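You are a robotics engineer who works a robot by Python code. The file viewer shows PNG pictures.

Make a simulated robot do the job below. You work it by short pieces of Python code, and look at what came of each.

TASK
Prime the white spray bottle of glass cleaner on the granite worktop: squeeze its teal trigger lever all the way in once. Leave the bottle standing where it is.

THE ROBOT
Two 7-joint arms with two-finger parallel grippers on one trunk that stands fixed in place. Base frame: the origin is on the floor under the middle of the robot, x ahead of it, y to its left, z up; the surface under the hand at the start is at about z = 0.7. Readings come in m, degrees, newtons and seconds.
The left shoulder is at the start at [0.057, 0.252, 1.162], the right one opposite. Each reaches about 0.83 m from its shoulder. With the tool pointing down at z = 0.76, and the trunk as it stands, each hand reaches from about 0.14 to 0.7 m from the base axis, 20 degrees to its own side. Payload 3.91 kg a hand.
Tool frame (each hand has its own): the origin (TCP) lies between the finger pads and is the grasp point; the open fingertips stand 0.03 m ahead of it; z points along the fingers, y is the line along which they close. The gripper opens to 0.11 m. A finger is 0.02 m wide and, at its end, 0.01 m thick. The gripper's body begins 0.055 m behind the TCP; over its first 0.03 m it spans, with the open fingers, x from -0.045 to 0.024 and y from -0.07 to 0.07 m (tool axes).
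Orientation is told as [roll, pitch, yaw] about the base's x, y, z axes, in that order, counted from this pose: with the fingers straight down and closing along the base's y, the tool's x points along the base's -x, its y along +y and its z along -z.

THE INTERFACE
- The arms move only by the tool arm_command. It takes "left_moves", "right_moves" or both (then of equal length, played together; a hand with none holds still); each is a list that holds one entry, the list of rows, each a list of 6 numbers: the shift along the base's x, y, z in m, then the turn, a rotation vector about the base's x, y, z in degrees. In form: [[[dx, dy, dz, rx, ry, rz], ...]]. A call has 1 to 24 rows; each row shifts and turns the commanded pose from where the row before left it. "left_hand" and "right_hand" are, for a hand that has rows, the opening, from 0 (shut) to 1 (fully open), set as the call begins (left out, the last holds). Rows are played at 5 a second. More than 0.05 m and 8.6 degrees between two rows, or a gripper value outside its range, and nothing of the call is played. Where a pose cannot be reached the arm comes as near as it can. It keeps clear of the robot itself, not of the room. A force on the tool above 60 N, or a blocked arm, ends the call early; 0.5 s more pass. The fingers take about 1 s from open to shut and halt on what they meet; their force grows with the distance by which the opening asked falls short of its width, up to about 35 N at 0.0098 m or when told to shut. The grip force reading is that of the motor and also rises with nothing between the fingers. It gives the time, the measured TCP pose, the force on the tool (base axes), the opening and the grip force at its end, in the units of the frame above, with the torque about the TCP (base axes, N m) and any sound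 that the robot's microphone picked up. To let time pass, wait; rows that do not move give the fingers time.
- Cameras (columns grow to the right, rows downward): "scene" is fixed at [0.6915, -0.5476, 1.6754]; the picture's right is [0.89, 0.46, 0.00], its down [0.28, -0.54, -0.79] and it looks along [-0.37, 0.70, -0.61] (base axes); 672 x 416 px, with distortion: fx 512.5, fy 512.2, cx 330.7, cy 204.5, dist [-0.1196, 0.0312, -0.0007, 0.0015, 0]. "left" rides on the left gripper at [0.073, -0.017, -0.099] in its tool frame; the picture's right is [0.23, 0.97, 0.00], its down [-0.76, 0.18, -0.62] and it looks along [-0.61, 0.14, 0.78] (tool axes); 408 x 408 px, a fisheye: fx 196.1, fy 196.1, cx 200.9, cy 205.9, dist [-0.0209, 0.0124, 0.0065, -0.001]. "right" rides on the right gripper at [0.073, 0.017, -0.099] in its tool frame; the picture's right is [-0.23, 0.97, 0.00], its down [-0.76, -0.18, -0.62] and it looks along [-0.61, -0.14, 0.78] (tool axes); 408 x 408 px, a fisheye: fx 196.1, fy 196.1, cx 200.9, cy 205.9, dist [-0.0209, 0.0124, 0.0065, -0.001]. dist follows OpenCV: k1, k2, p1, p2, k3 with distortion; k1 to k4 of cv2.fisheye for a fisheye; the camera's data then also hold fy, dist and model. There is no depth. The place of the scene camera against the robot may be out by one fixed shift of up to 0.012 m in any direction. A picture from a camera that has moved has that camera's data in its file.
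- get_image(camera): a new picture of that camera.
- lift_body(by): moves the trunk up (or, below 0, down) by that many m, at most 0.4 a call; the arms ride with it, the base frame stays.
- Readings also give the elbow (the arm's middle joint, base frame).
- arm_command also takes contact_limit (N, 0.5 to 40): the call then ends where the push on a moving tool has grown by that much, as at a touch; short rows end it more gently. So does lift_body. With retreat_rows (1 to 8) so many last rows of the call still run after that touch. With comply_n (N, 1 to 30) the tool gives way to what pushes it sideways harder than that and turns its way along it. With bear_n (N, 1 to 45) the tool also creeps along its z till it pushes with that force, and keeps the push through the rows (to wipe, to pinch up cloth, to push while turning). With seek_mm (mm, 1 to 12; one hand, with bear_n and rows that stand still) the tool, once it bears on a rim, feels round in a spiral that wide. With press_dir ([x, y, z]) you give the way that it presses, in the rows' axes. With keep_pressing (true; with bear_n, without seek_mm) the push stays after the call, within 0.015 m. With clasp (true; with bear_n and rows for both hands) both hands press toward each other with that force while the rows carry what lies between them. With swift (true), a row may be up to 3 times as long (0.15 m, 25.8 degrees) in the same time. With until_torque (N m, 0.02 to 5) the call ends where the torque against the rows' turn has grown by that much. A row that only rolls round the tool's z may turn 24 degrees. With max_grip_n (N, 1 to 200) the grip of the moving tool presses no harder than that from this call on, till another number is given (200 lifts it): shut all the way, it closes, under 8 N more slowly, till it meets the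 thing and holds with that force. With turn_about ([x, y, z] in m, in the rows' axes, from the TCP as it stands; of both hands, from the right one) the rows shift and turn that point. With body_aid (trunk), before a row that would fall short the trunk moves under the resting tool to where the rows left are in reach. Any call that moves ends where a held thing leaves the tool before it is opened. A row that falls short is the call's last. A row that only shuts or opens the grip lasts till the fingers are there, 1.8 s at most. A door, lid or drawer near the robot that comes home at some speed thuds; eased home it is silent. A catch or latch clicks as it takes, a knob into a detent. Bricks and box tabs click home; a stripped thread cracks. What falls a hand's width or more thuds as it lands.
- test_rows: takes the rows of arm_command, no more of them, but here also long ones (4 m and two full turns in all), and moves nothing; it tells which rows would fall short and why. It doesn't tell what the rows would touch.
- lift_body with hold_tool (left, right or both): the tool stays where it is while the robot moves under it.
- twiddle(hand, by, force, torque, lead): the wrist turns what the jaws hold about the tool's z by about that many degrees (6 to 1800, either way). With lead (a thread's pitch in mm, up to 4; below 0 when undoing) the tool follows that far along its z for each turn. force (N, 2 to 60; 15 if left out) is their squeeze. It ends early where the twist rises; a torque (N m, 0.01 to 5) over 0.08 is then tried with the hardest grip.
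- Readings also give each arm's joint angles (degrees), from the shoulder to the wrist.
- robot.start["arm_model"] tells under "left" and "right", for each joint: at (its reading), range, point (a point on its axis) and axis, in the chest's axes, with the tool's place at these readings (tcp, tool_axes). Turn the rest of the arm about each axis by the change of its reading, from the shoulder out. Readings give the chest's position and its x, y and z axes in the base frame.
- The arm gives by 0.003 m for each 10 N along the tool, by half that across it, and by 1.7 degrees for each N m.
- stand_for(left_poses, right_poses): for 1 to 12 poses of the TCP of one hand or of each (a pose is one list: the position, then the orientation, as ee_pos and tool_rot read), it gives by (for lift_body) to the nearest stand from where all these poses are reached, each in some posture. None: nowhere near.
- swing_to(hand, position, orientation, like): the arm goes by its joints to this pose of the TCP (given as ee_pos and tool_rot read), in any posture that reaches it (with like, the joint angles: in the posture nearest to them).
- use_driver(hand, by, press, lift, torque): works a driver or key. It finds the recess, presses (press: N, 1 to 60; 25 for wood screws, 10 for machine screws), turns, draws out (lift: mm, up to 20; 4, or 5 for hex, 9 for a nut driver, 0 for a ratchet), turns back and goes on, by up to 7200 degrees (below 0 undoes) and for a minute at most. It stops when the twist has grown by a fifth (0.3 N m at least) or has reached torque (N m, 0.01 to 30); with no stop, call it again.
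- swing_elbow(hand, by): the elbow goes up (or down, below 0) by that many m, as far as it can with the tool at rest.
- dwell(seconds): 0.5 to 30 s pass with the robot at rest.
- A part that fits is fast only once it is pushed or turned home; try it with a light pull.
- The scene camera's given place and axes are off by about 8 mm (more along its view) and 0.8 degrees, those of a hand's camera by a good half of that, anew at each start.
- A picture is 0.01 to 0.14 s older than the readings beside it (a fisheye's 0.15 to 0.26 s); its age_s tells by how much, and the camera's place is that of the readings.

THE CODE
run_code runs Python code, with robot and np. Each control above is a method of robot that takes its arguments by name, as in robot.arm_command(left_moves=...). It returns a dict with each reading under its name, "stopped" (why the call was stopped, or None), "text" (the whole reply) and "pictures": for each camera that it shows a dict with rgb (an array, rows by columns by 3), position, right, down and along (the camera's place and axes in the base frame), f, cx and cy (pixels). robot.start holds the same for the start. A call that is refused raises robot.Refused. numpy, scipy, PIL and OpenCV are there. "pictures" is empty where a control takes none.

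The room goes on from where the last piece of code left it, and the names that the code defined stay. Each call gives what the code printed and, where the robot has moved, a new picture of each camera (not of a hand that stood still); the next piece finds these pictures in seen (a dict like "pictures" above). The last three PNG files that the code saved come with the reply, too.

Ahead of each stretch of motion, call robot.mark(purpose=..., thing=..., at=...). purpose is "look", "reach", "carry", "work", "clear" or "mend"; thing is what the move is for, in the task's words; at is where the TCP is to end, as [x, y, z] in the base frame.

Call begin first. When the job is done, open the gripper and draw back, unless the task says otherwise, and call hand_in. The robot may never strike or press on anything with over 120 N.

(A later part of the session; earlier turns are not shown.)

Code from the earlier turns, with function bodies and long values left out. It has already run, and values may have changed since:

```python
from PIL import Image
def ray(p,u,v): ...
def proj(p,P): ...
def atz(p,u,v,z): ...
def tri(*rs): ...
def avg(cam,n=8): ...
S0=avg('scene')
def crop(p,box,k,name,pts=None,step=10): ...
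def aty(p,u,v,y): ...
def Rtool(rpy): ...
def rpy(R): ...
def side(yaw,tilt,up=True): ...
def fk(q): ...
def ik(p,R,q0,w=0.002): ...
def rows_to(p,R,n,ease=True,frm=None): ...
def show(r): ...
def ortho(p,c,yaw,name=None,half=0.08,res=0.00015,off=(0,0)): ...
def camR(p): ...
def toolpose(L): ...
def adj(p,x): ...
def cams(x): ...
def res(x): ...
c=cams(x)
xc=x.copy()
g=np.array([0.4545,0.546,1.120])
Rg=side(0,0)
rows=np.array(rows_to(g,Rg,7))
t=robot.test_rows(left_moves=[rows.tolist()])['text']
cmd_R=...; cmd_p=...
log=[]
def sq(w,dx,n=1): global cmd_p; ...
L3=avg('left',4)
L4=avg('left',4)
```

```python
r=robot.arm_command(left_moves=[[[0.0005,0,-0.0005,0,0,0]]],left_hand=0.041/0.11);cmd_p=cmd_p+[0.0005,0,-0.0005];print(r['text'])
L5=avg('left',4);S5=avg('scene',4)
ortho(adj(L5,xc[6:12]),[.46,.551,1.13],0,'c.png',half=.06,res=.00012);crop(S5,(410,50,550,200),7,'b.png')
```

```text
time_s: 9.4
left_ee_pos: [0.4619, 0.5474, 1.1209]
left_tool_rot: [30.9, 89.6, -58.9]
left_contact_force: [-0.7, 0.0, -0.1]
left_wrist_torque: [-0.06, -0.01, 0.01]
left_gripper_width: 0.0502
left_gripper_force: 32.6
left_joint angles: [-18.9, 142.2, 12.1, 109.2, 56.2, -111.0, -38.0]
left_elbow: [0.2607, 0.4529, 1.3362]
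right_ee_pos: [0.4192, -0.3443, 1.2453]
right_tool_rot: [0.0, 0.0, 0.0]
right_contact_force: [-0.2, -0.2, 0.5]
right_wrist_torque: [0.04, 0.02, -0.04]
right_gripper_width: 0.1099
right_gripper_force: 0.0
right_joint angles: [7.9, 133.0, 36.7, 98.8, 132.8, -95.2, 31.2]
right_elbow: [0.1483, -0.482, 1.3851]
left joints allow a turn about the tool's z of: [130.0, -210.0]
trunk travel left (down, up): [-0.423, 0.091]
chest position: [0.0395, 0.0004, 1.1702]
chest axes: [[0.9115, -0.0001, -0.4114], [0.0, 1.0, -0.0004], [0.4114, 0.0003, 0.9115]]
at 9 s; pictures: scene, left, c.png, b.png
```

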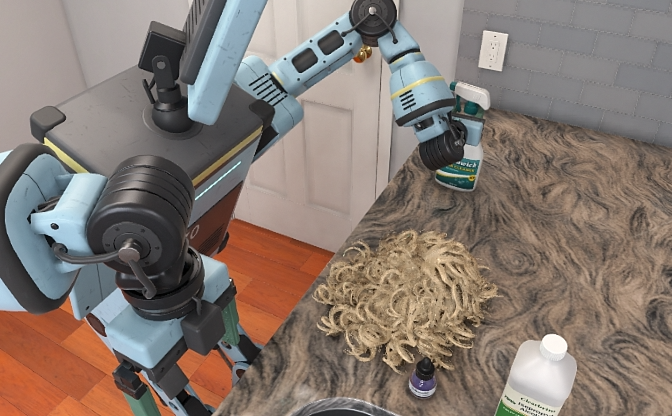

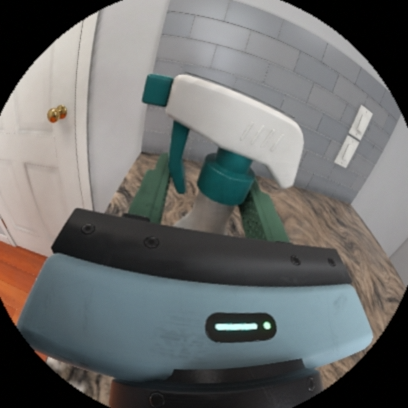

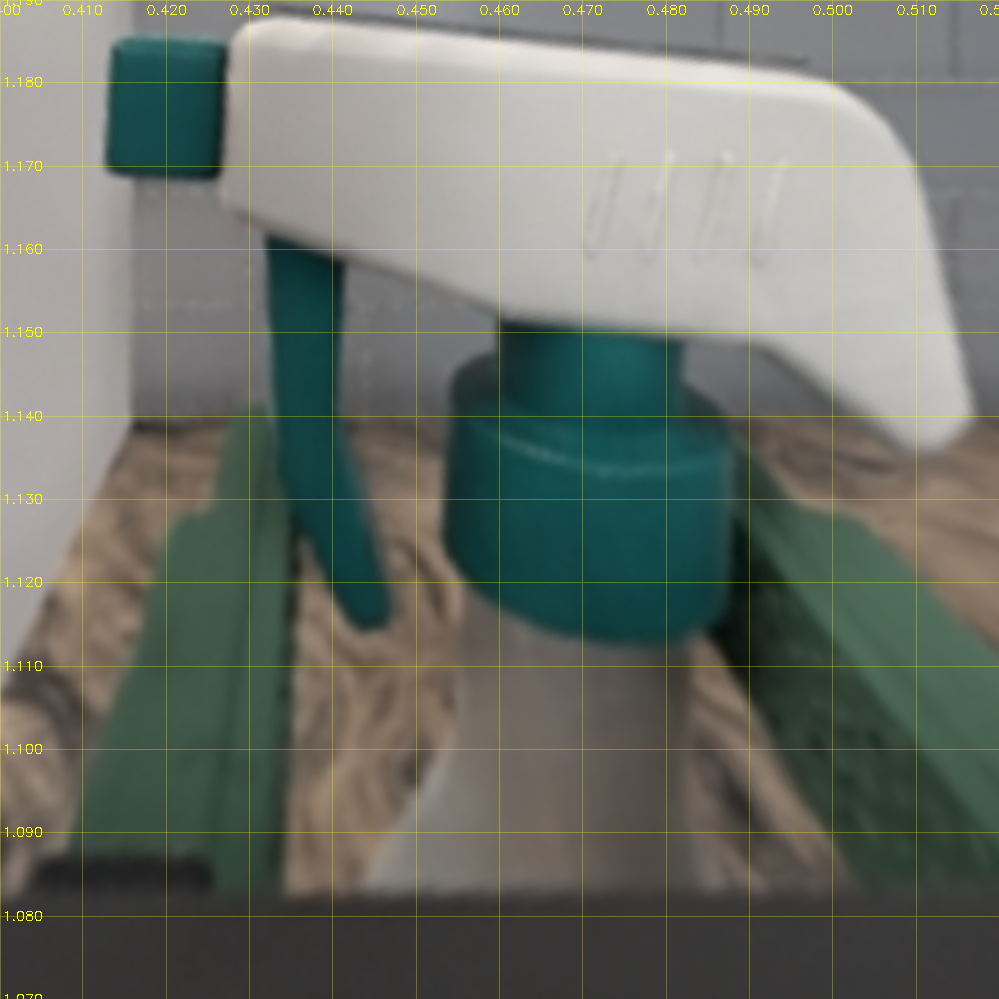

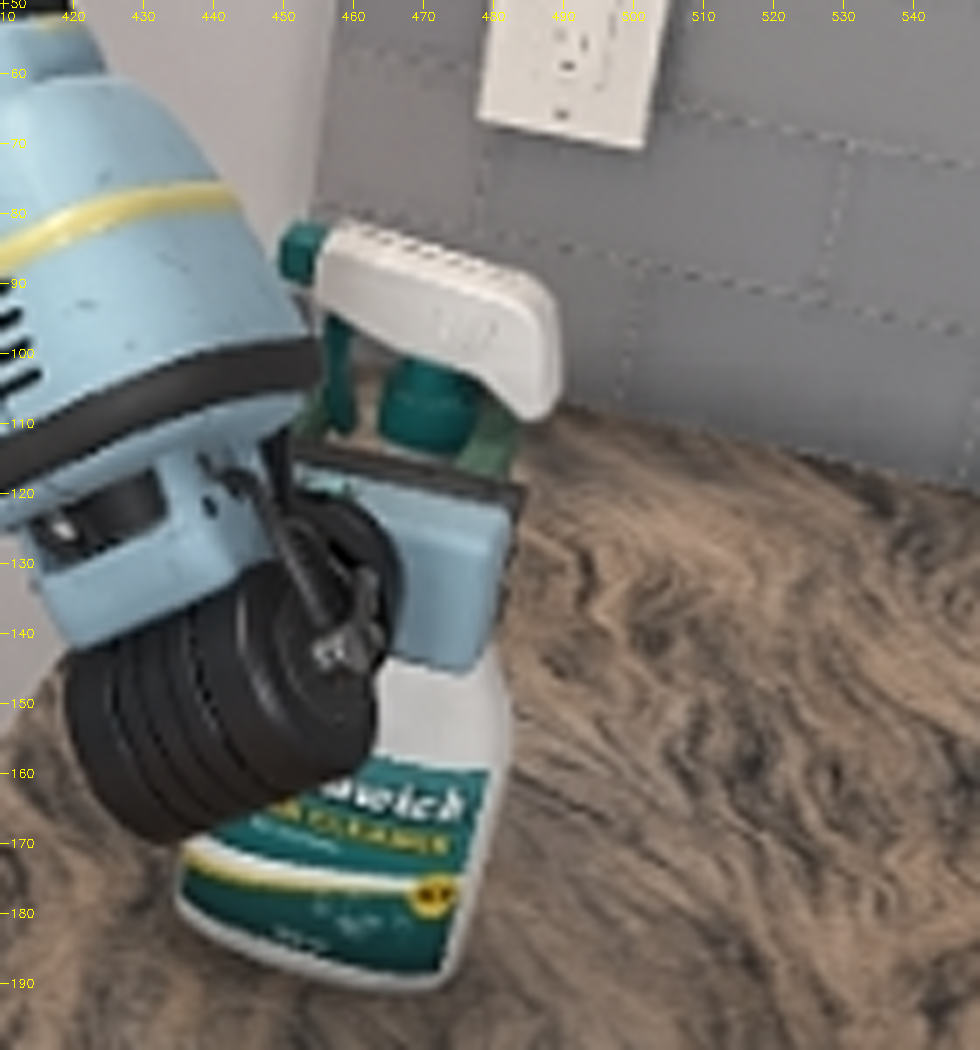

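```python
robot.mark(purpose='clear',thing='teal trigger lever of the white spray bottle',at=[0.4485,0.546,1.1195])
r=sq(0.055,-0.005,2)
r=sq(0.066,-0.006,2)
L6=avg('left',4);S6=avg('scene',4)
ortho(adj(L6,xc[6:12]),[.46,.551,1.13],0,'c.png',half=.06,res=.00012);crop(S6,(410,50,550,200),7,'b.png')
```

```text
0.055 10.7 None [0.456, 0.5459, 1.1211] [0.5, -0.7, -1.0] [0.02, -0.22, -0.01] 0.0572 7.7 []
0.066 11.5 None [0.4493, 0.5463, 1.12] [-1.0, -0.5, -0.9] [0.03, -0.02, 0.01] 0.0665 0.5 []
at 12 s; pictures: scene, left, c.png, b.png
```

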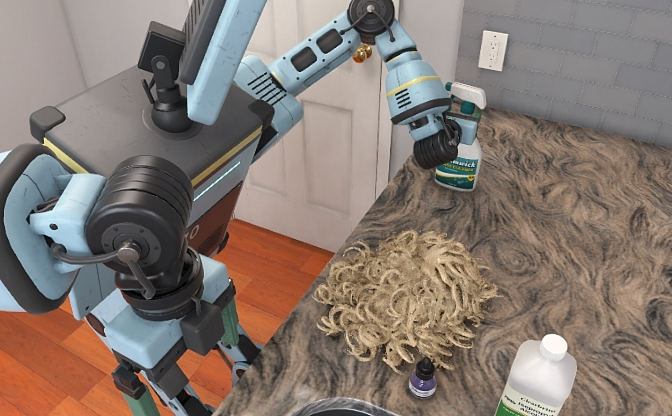

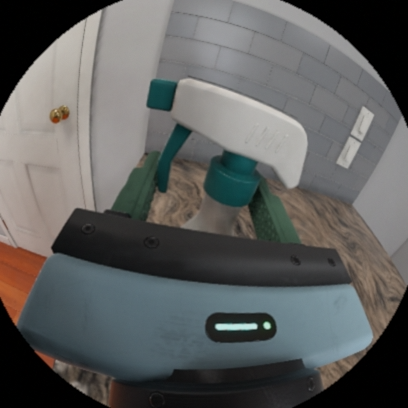

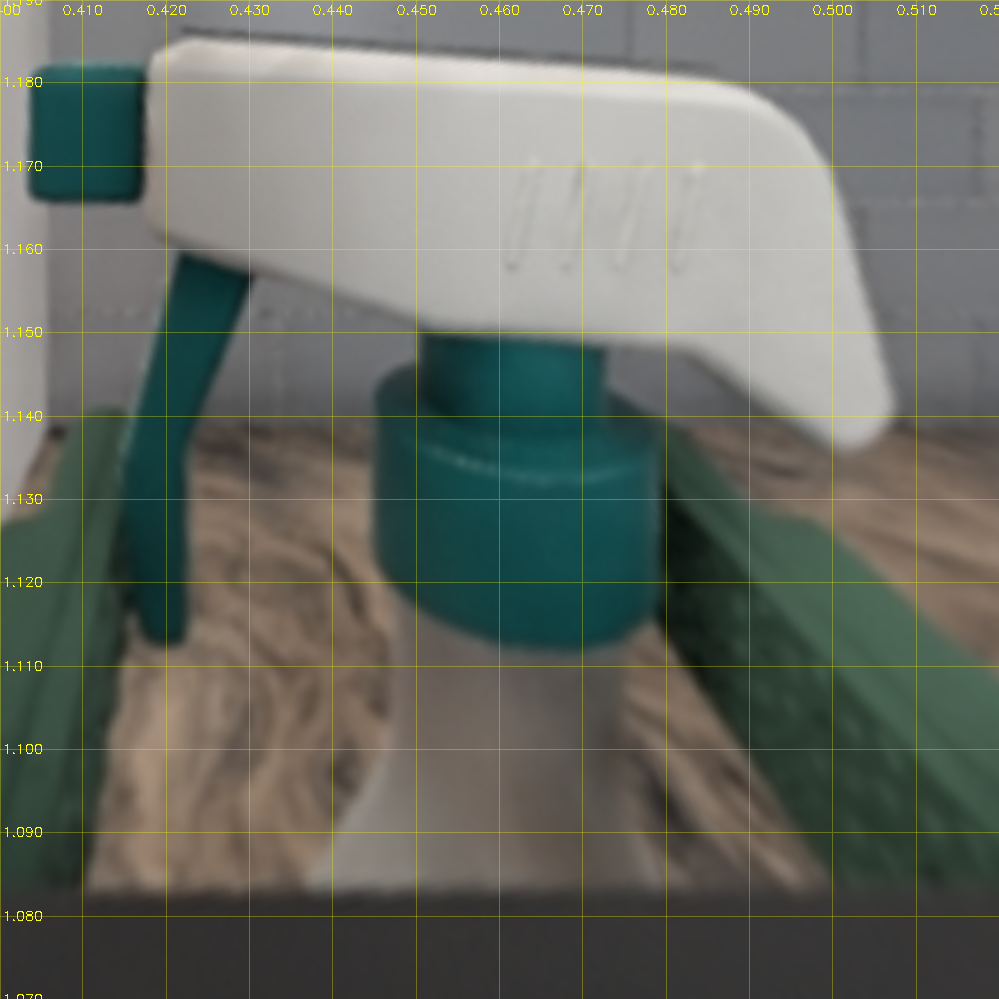

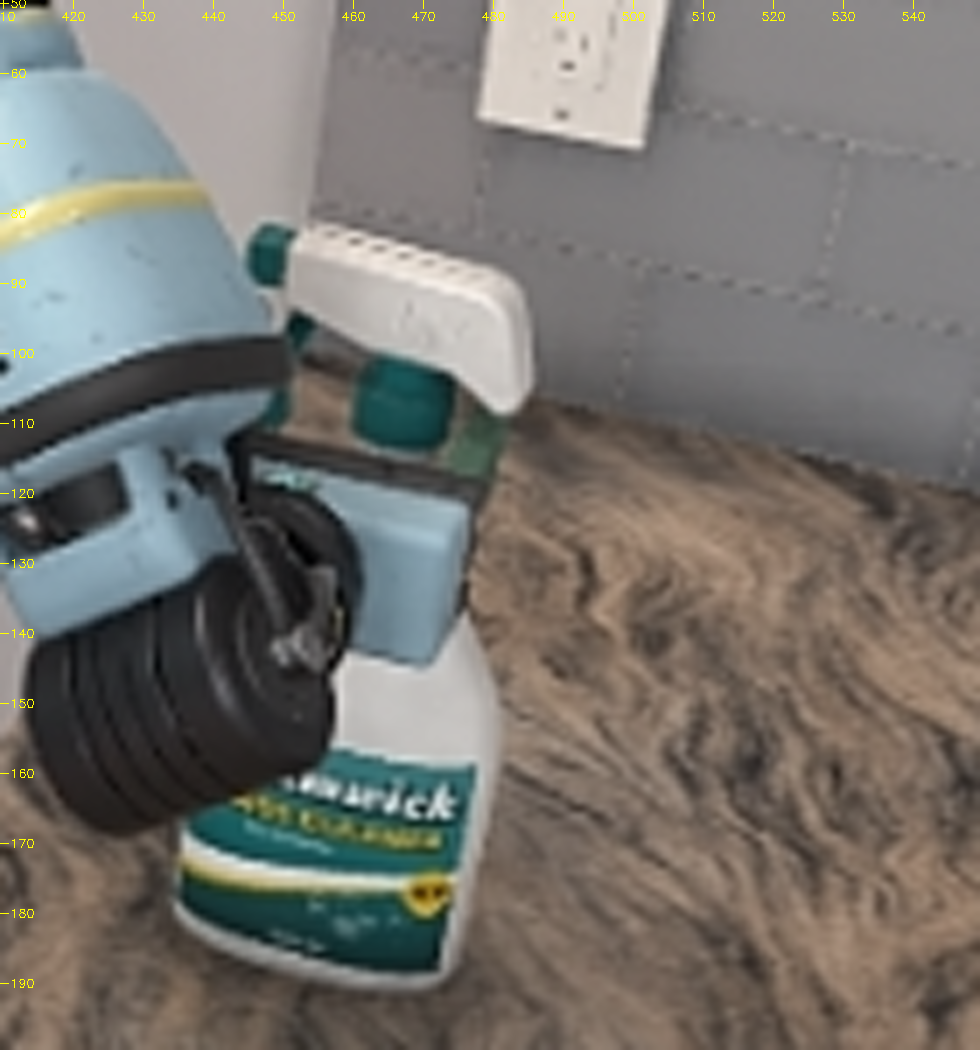

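```python
m=np.array([0.447,0.495,1.1195]);Rm=side(0,10)
e=np.array([0.425,0.40,1.15]);Re=side(-5,35)
rows=[[-0.001,-0.001,0,0,0,0],[-0.001,-0.004,0,0,0,0]]
rows+=rows_to(m,Rm,3,frm=(cmd_p+[-0.002,-0.005,0],cmd_R))+rows_to(e,Re,5,ease=False,frm=(m,Rm))
t=robot.test_rows(left_moves=[rows])['text'];print(t)
if 'every row is in reach' in t:
    robot.mark(purpose='clear',thing='white spray bottle',at=e.tolist())
    r=robot.arm_command(left_moves=[rows],left_hand=1.0);print(r['text'])
    cmd_p,cmd_R=e,Re
    S7=avg('scene',4)
    Image.fromarray(np.hstack([S0['rgb'][50:210,400:520],S7['rgb'][50:210,400:520]])).resize((1200,800),Image.BICUBIC).save('a.png')
```

```text
every row is in reach
time_s: 14.1
left_ee_pos: [0.425, 0.4011, 1.1511]
left_tool_rot: [0.3, 54.8, -95.1]
left_contact_force: [-0.1, 0.1, 0.4]
left_wrist_torque: [-0.01, 0.01, 0.03]
left_gripper_width: 0.1099
left_gripper_force: 0.1
left_joint angles: [-7.8, 138.5, 36.5, 121.3, 86.9, -108.2, -40.6]
left_elbow: [0.2149, 0.461, 1.3693]
right_ee_pos: [0.4212, -0.3433, 1.2435]
right_tool_rot: [0.0, 0.0, 0.0]
right_contact_force: [0.9, 0.0, 0.3]
right_wrist_torque: [-0.03, 0.02, 0.02]
right_gripper_width: 0.1099
right_gripper_force: 0.1
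right_joint angles: [7.9, 133.0, 36.7, 98.8, 132.8, -95.2, 31.2]
right_elbow: [0.1483, -0.482, 1.3851]
left joints allow a turn about the tool's z of: [130.0, -210.0]
trunk travel left (down, up): [-0.423, 0.091]
chest position: [0.0384, 0.0001, 1.17]
chest axes: [[0.9116, -0.0001, -0.4112], [0.0, 1.0, -0.0002], [0.4112, 0.0002, 0.9116]]
at 14 s; pictures: scene, left, a.png
```

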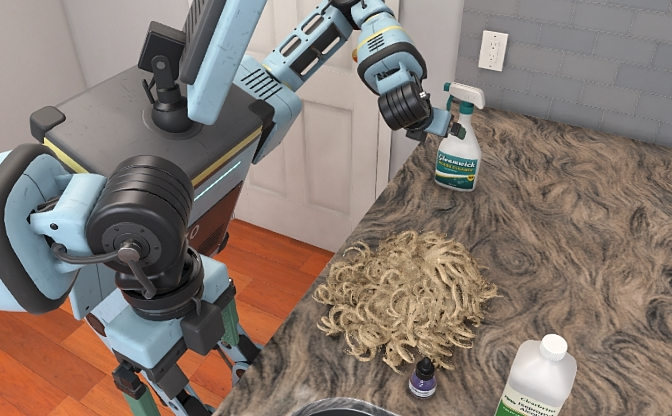

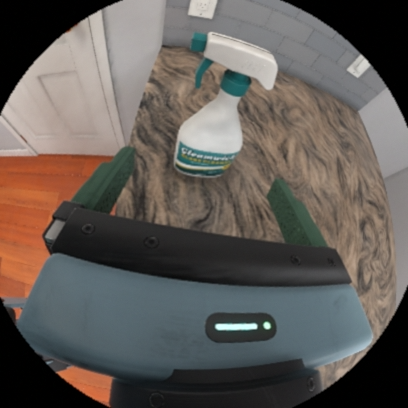

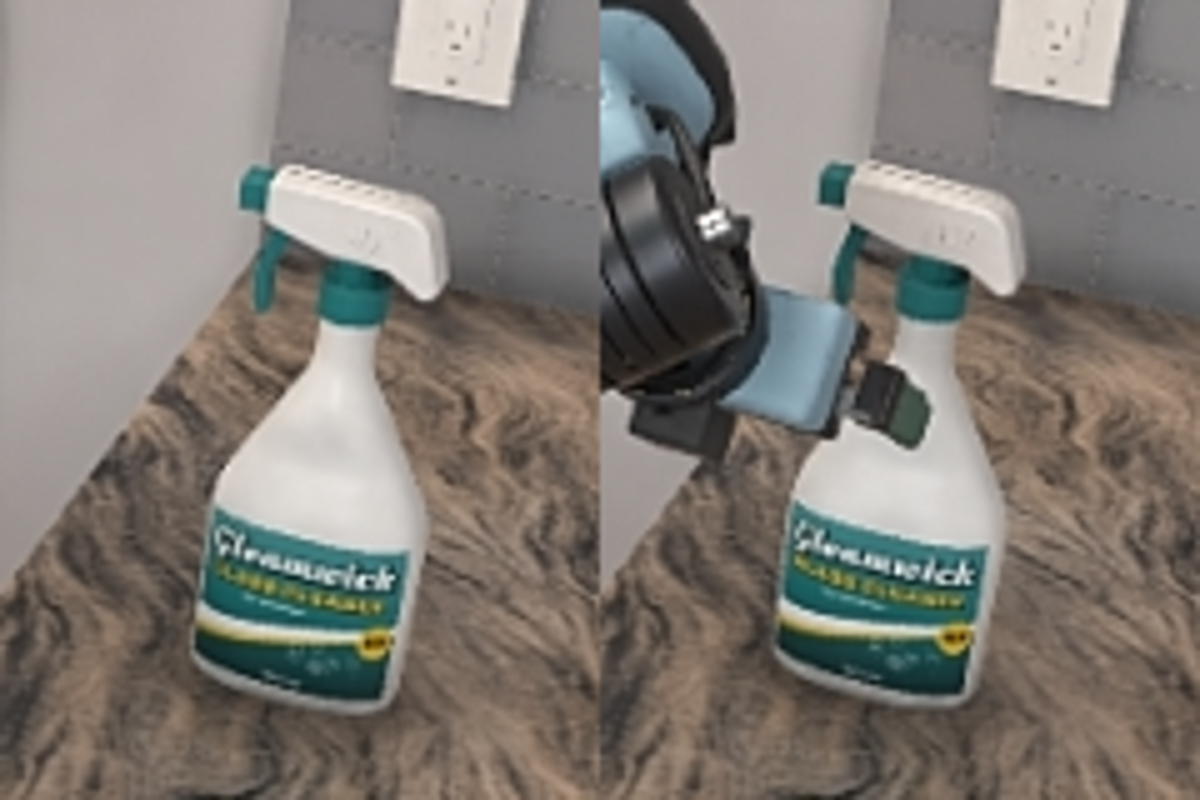

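Request:
hand_in()

```text
Handed in.
```

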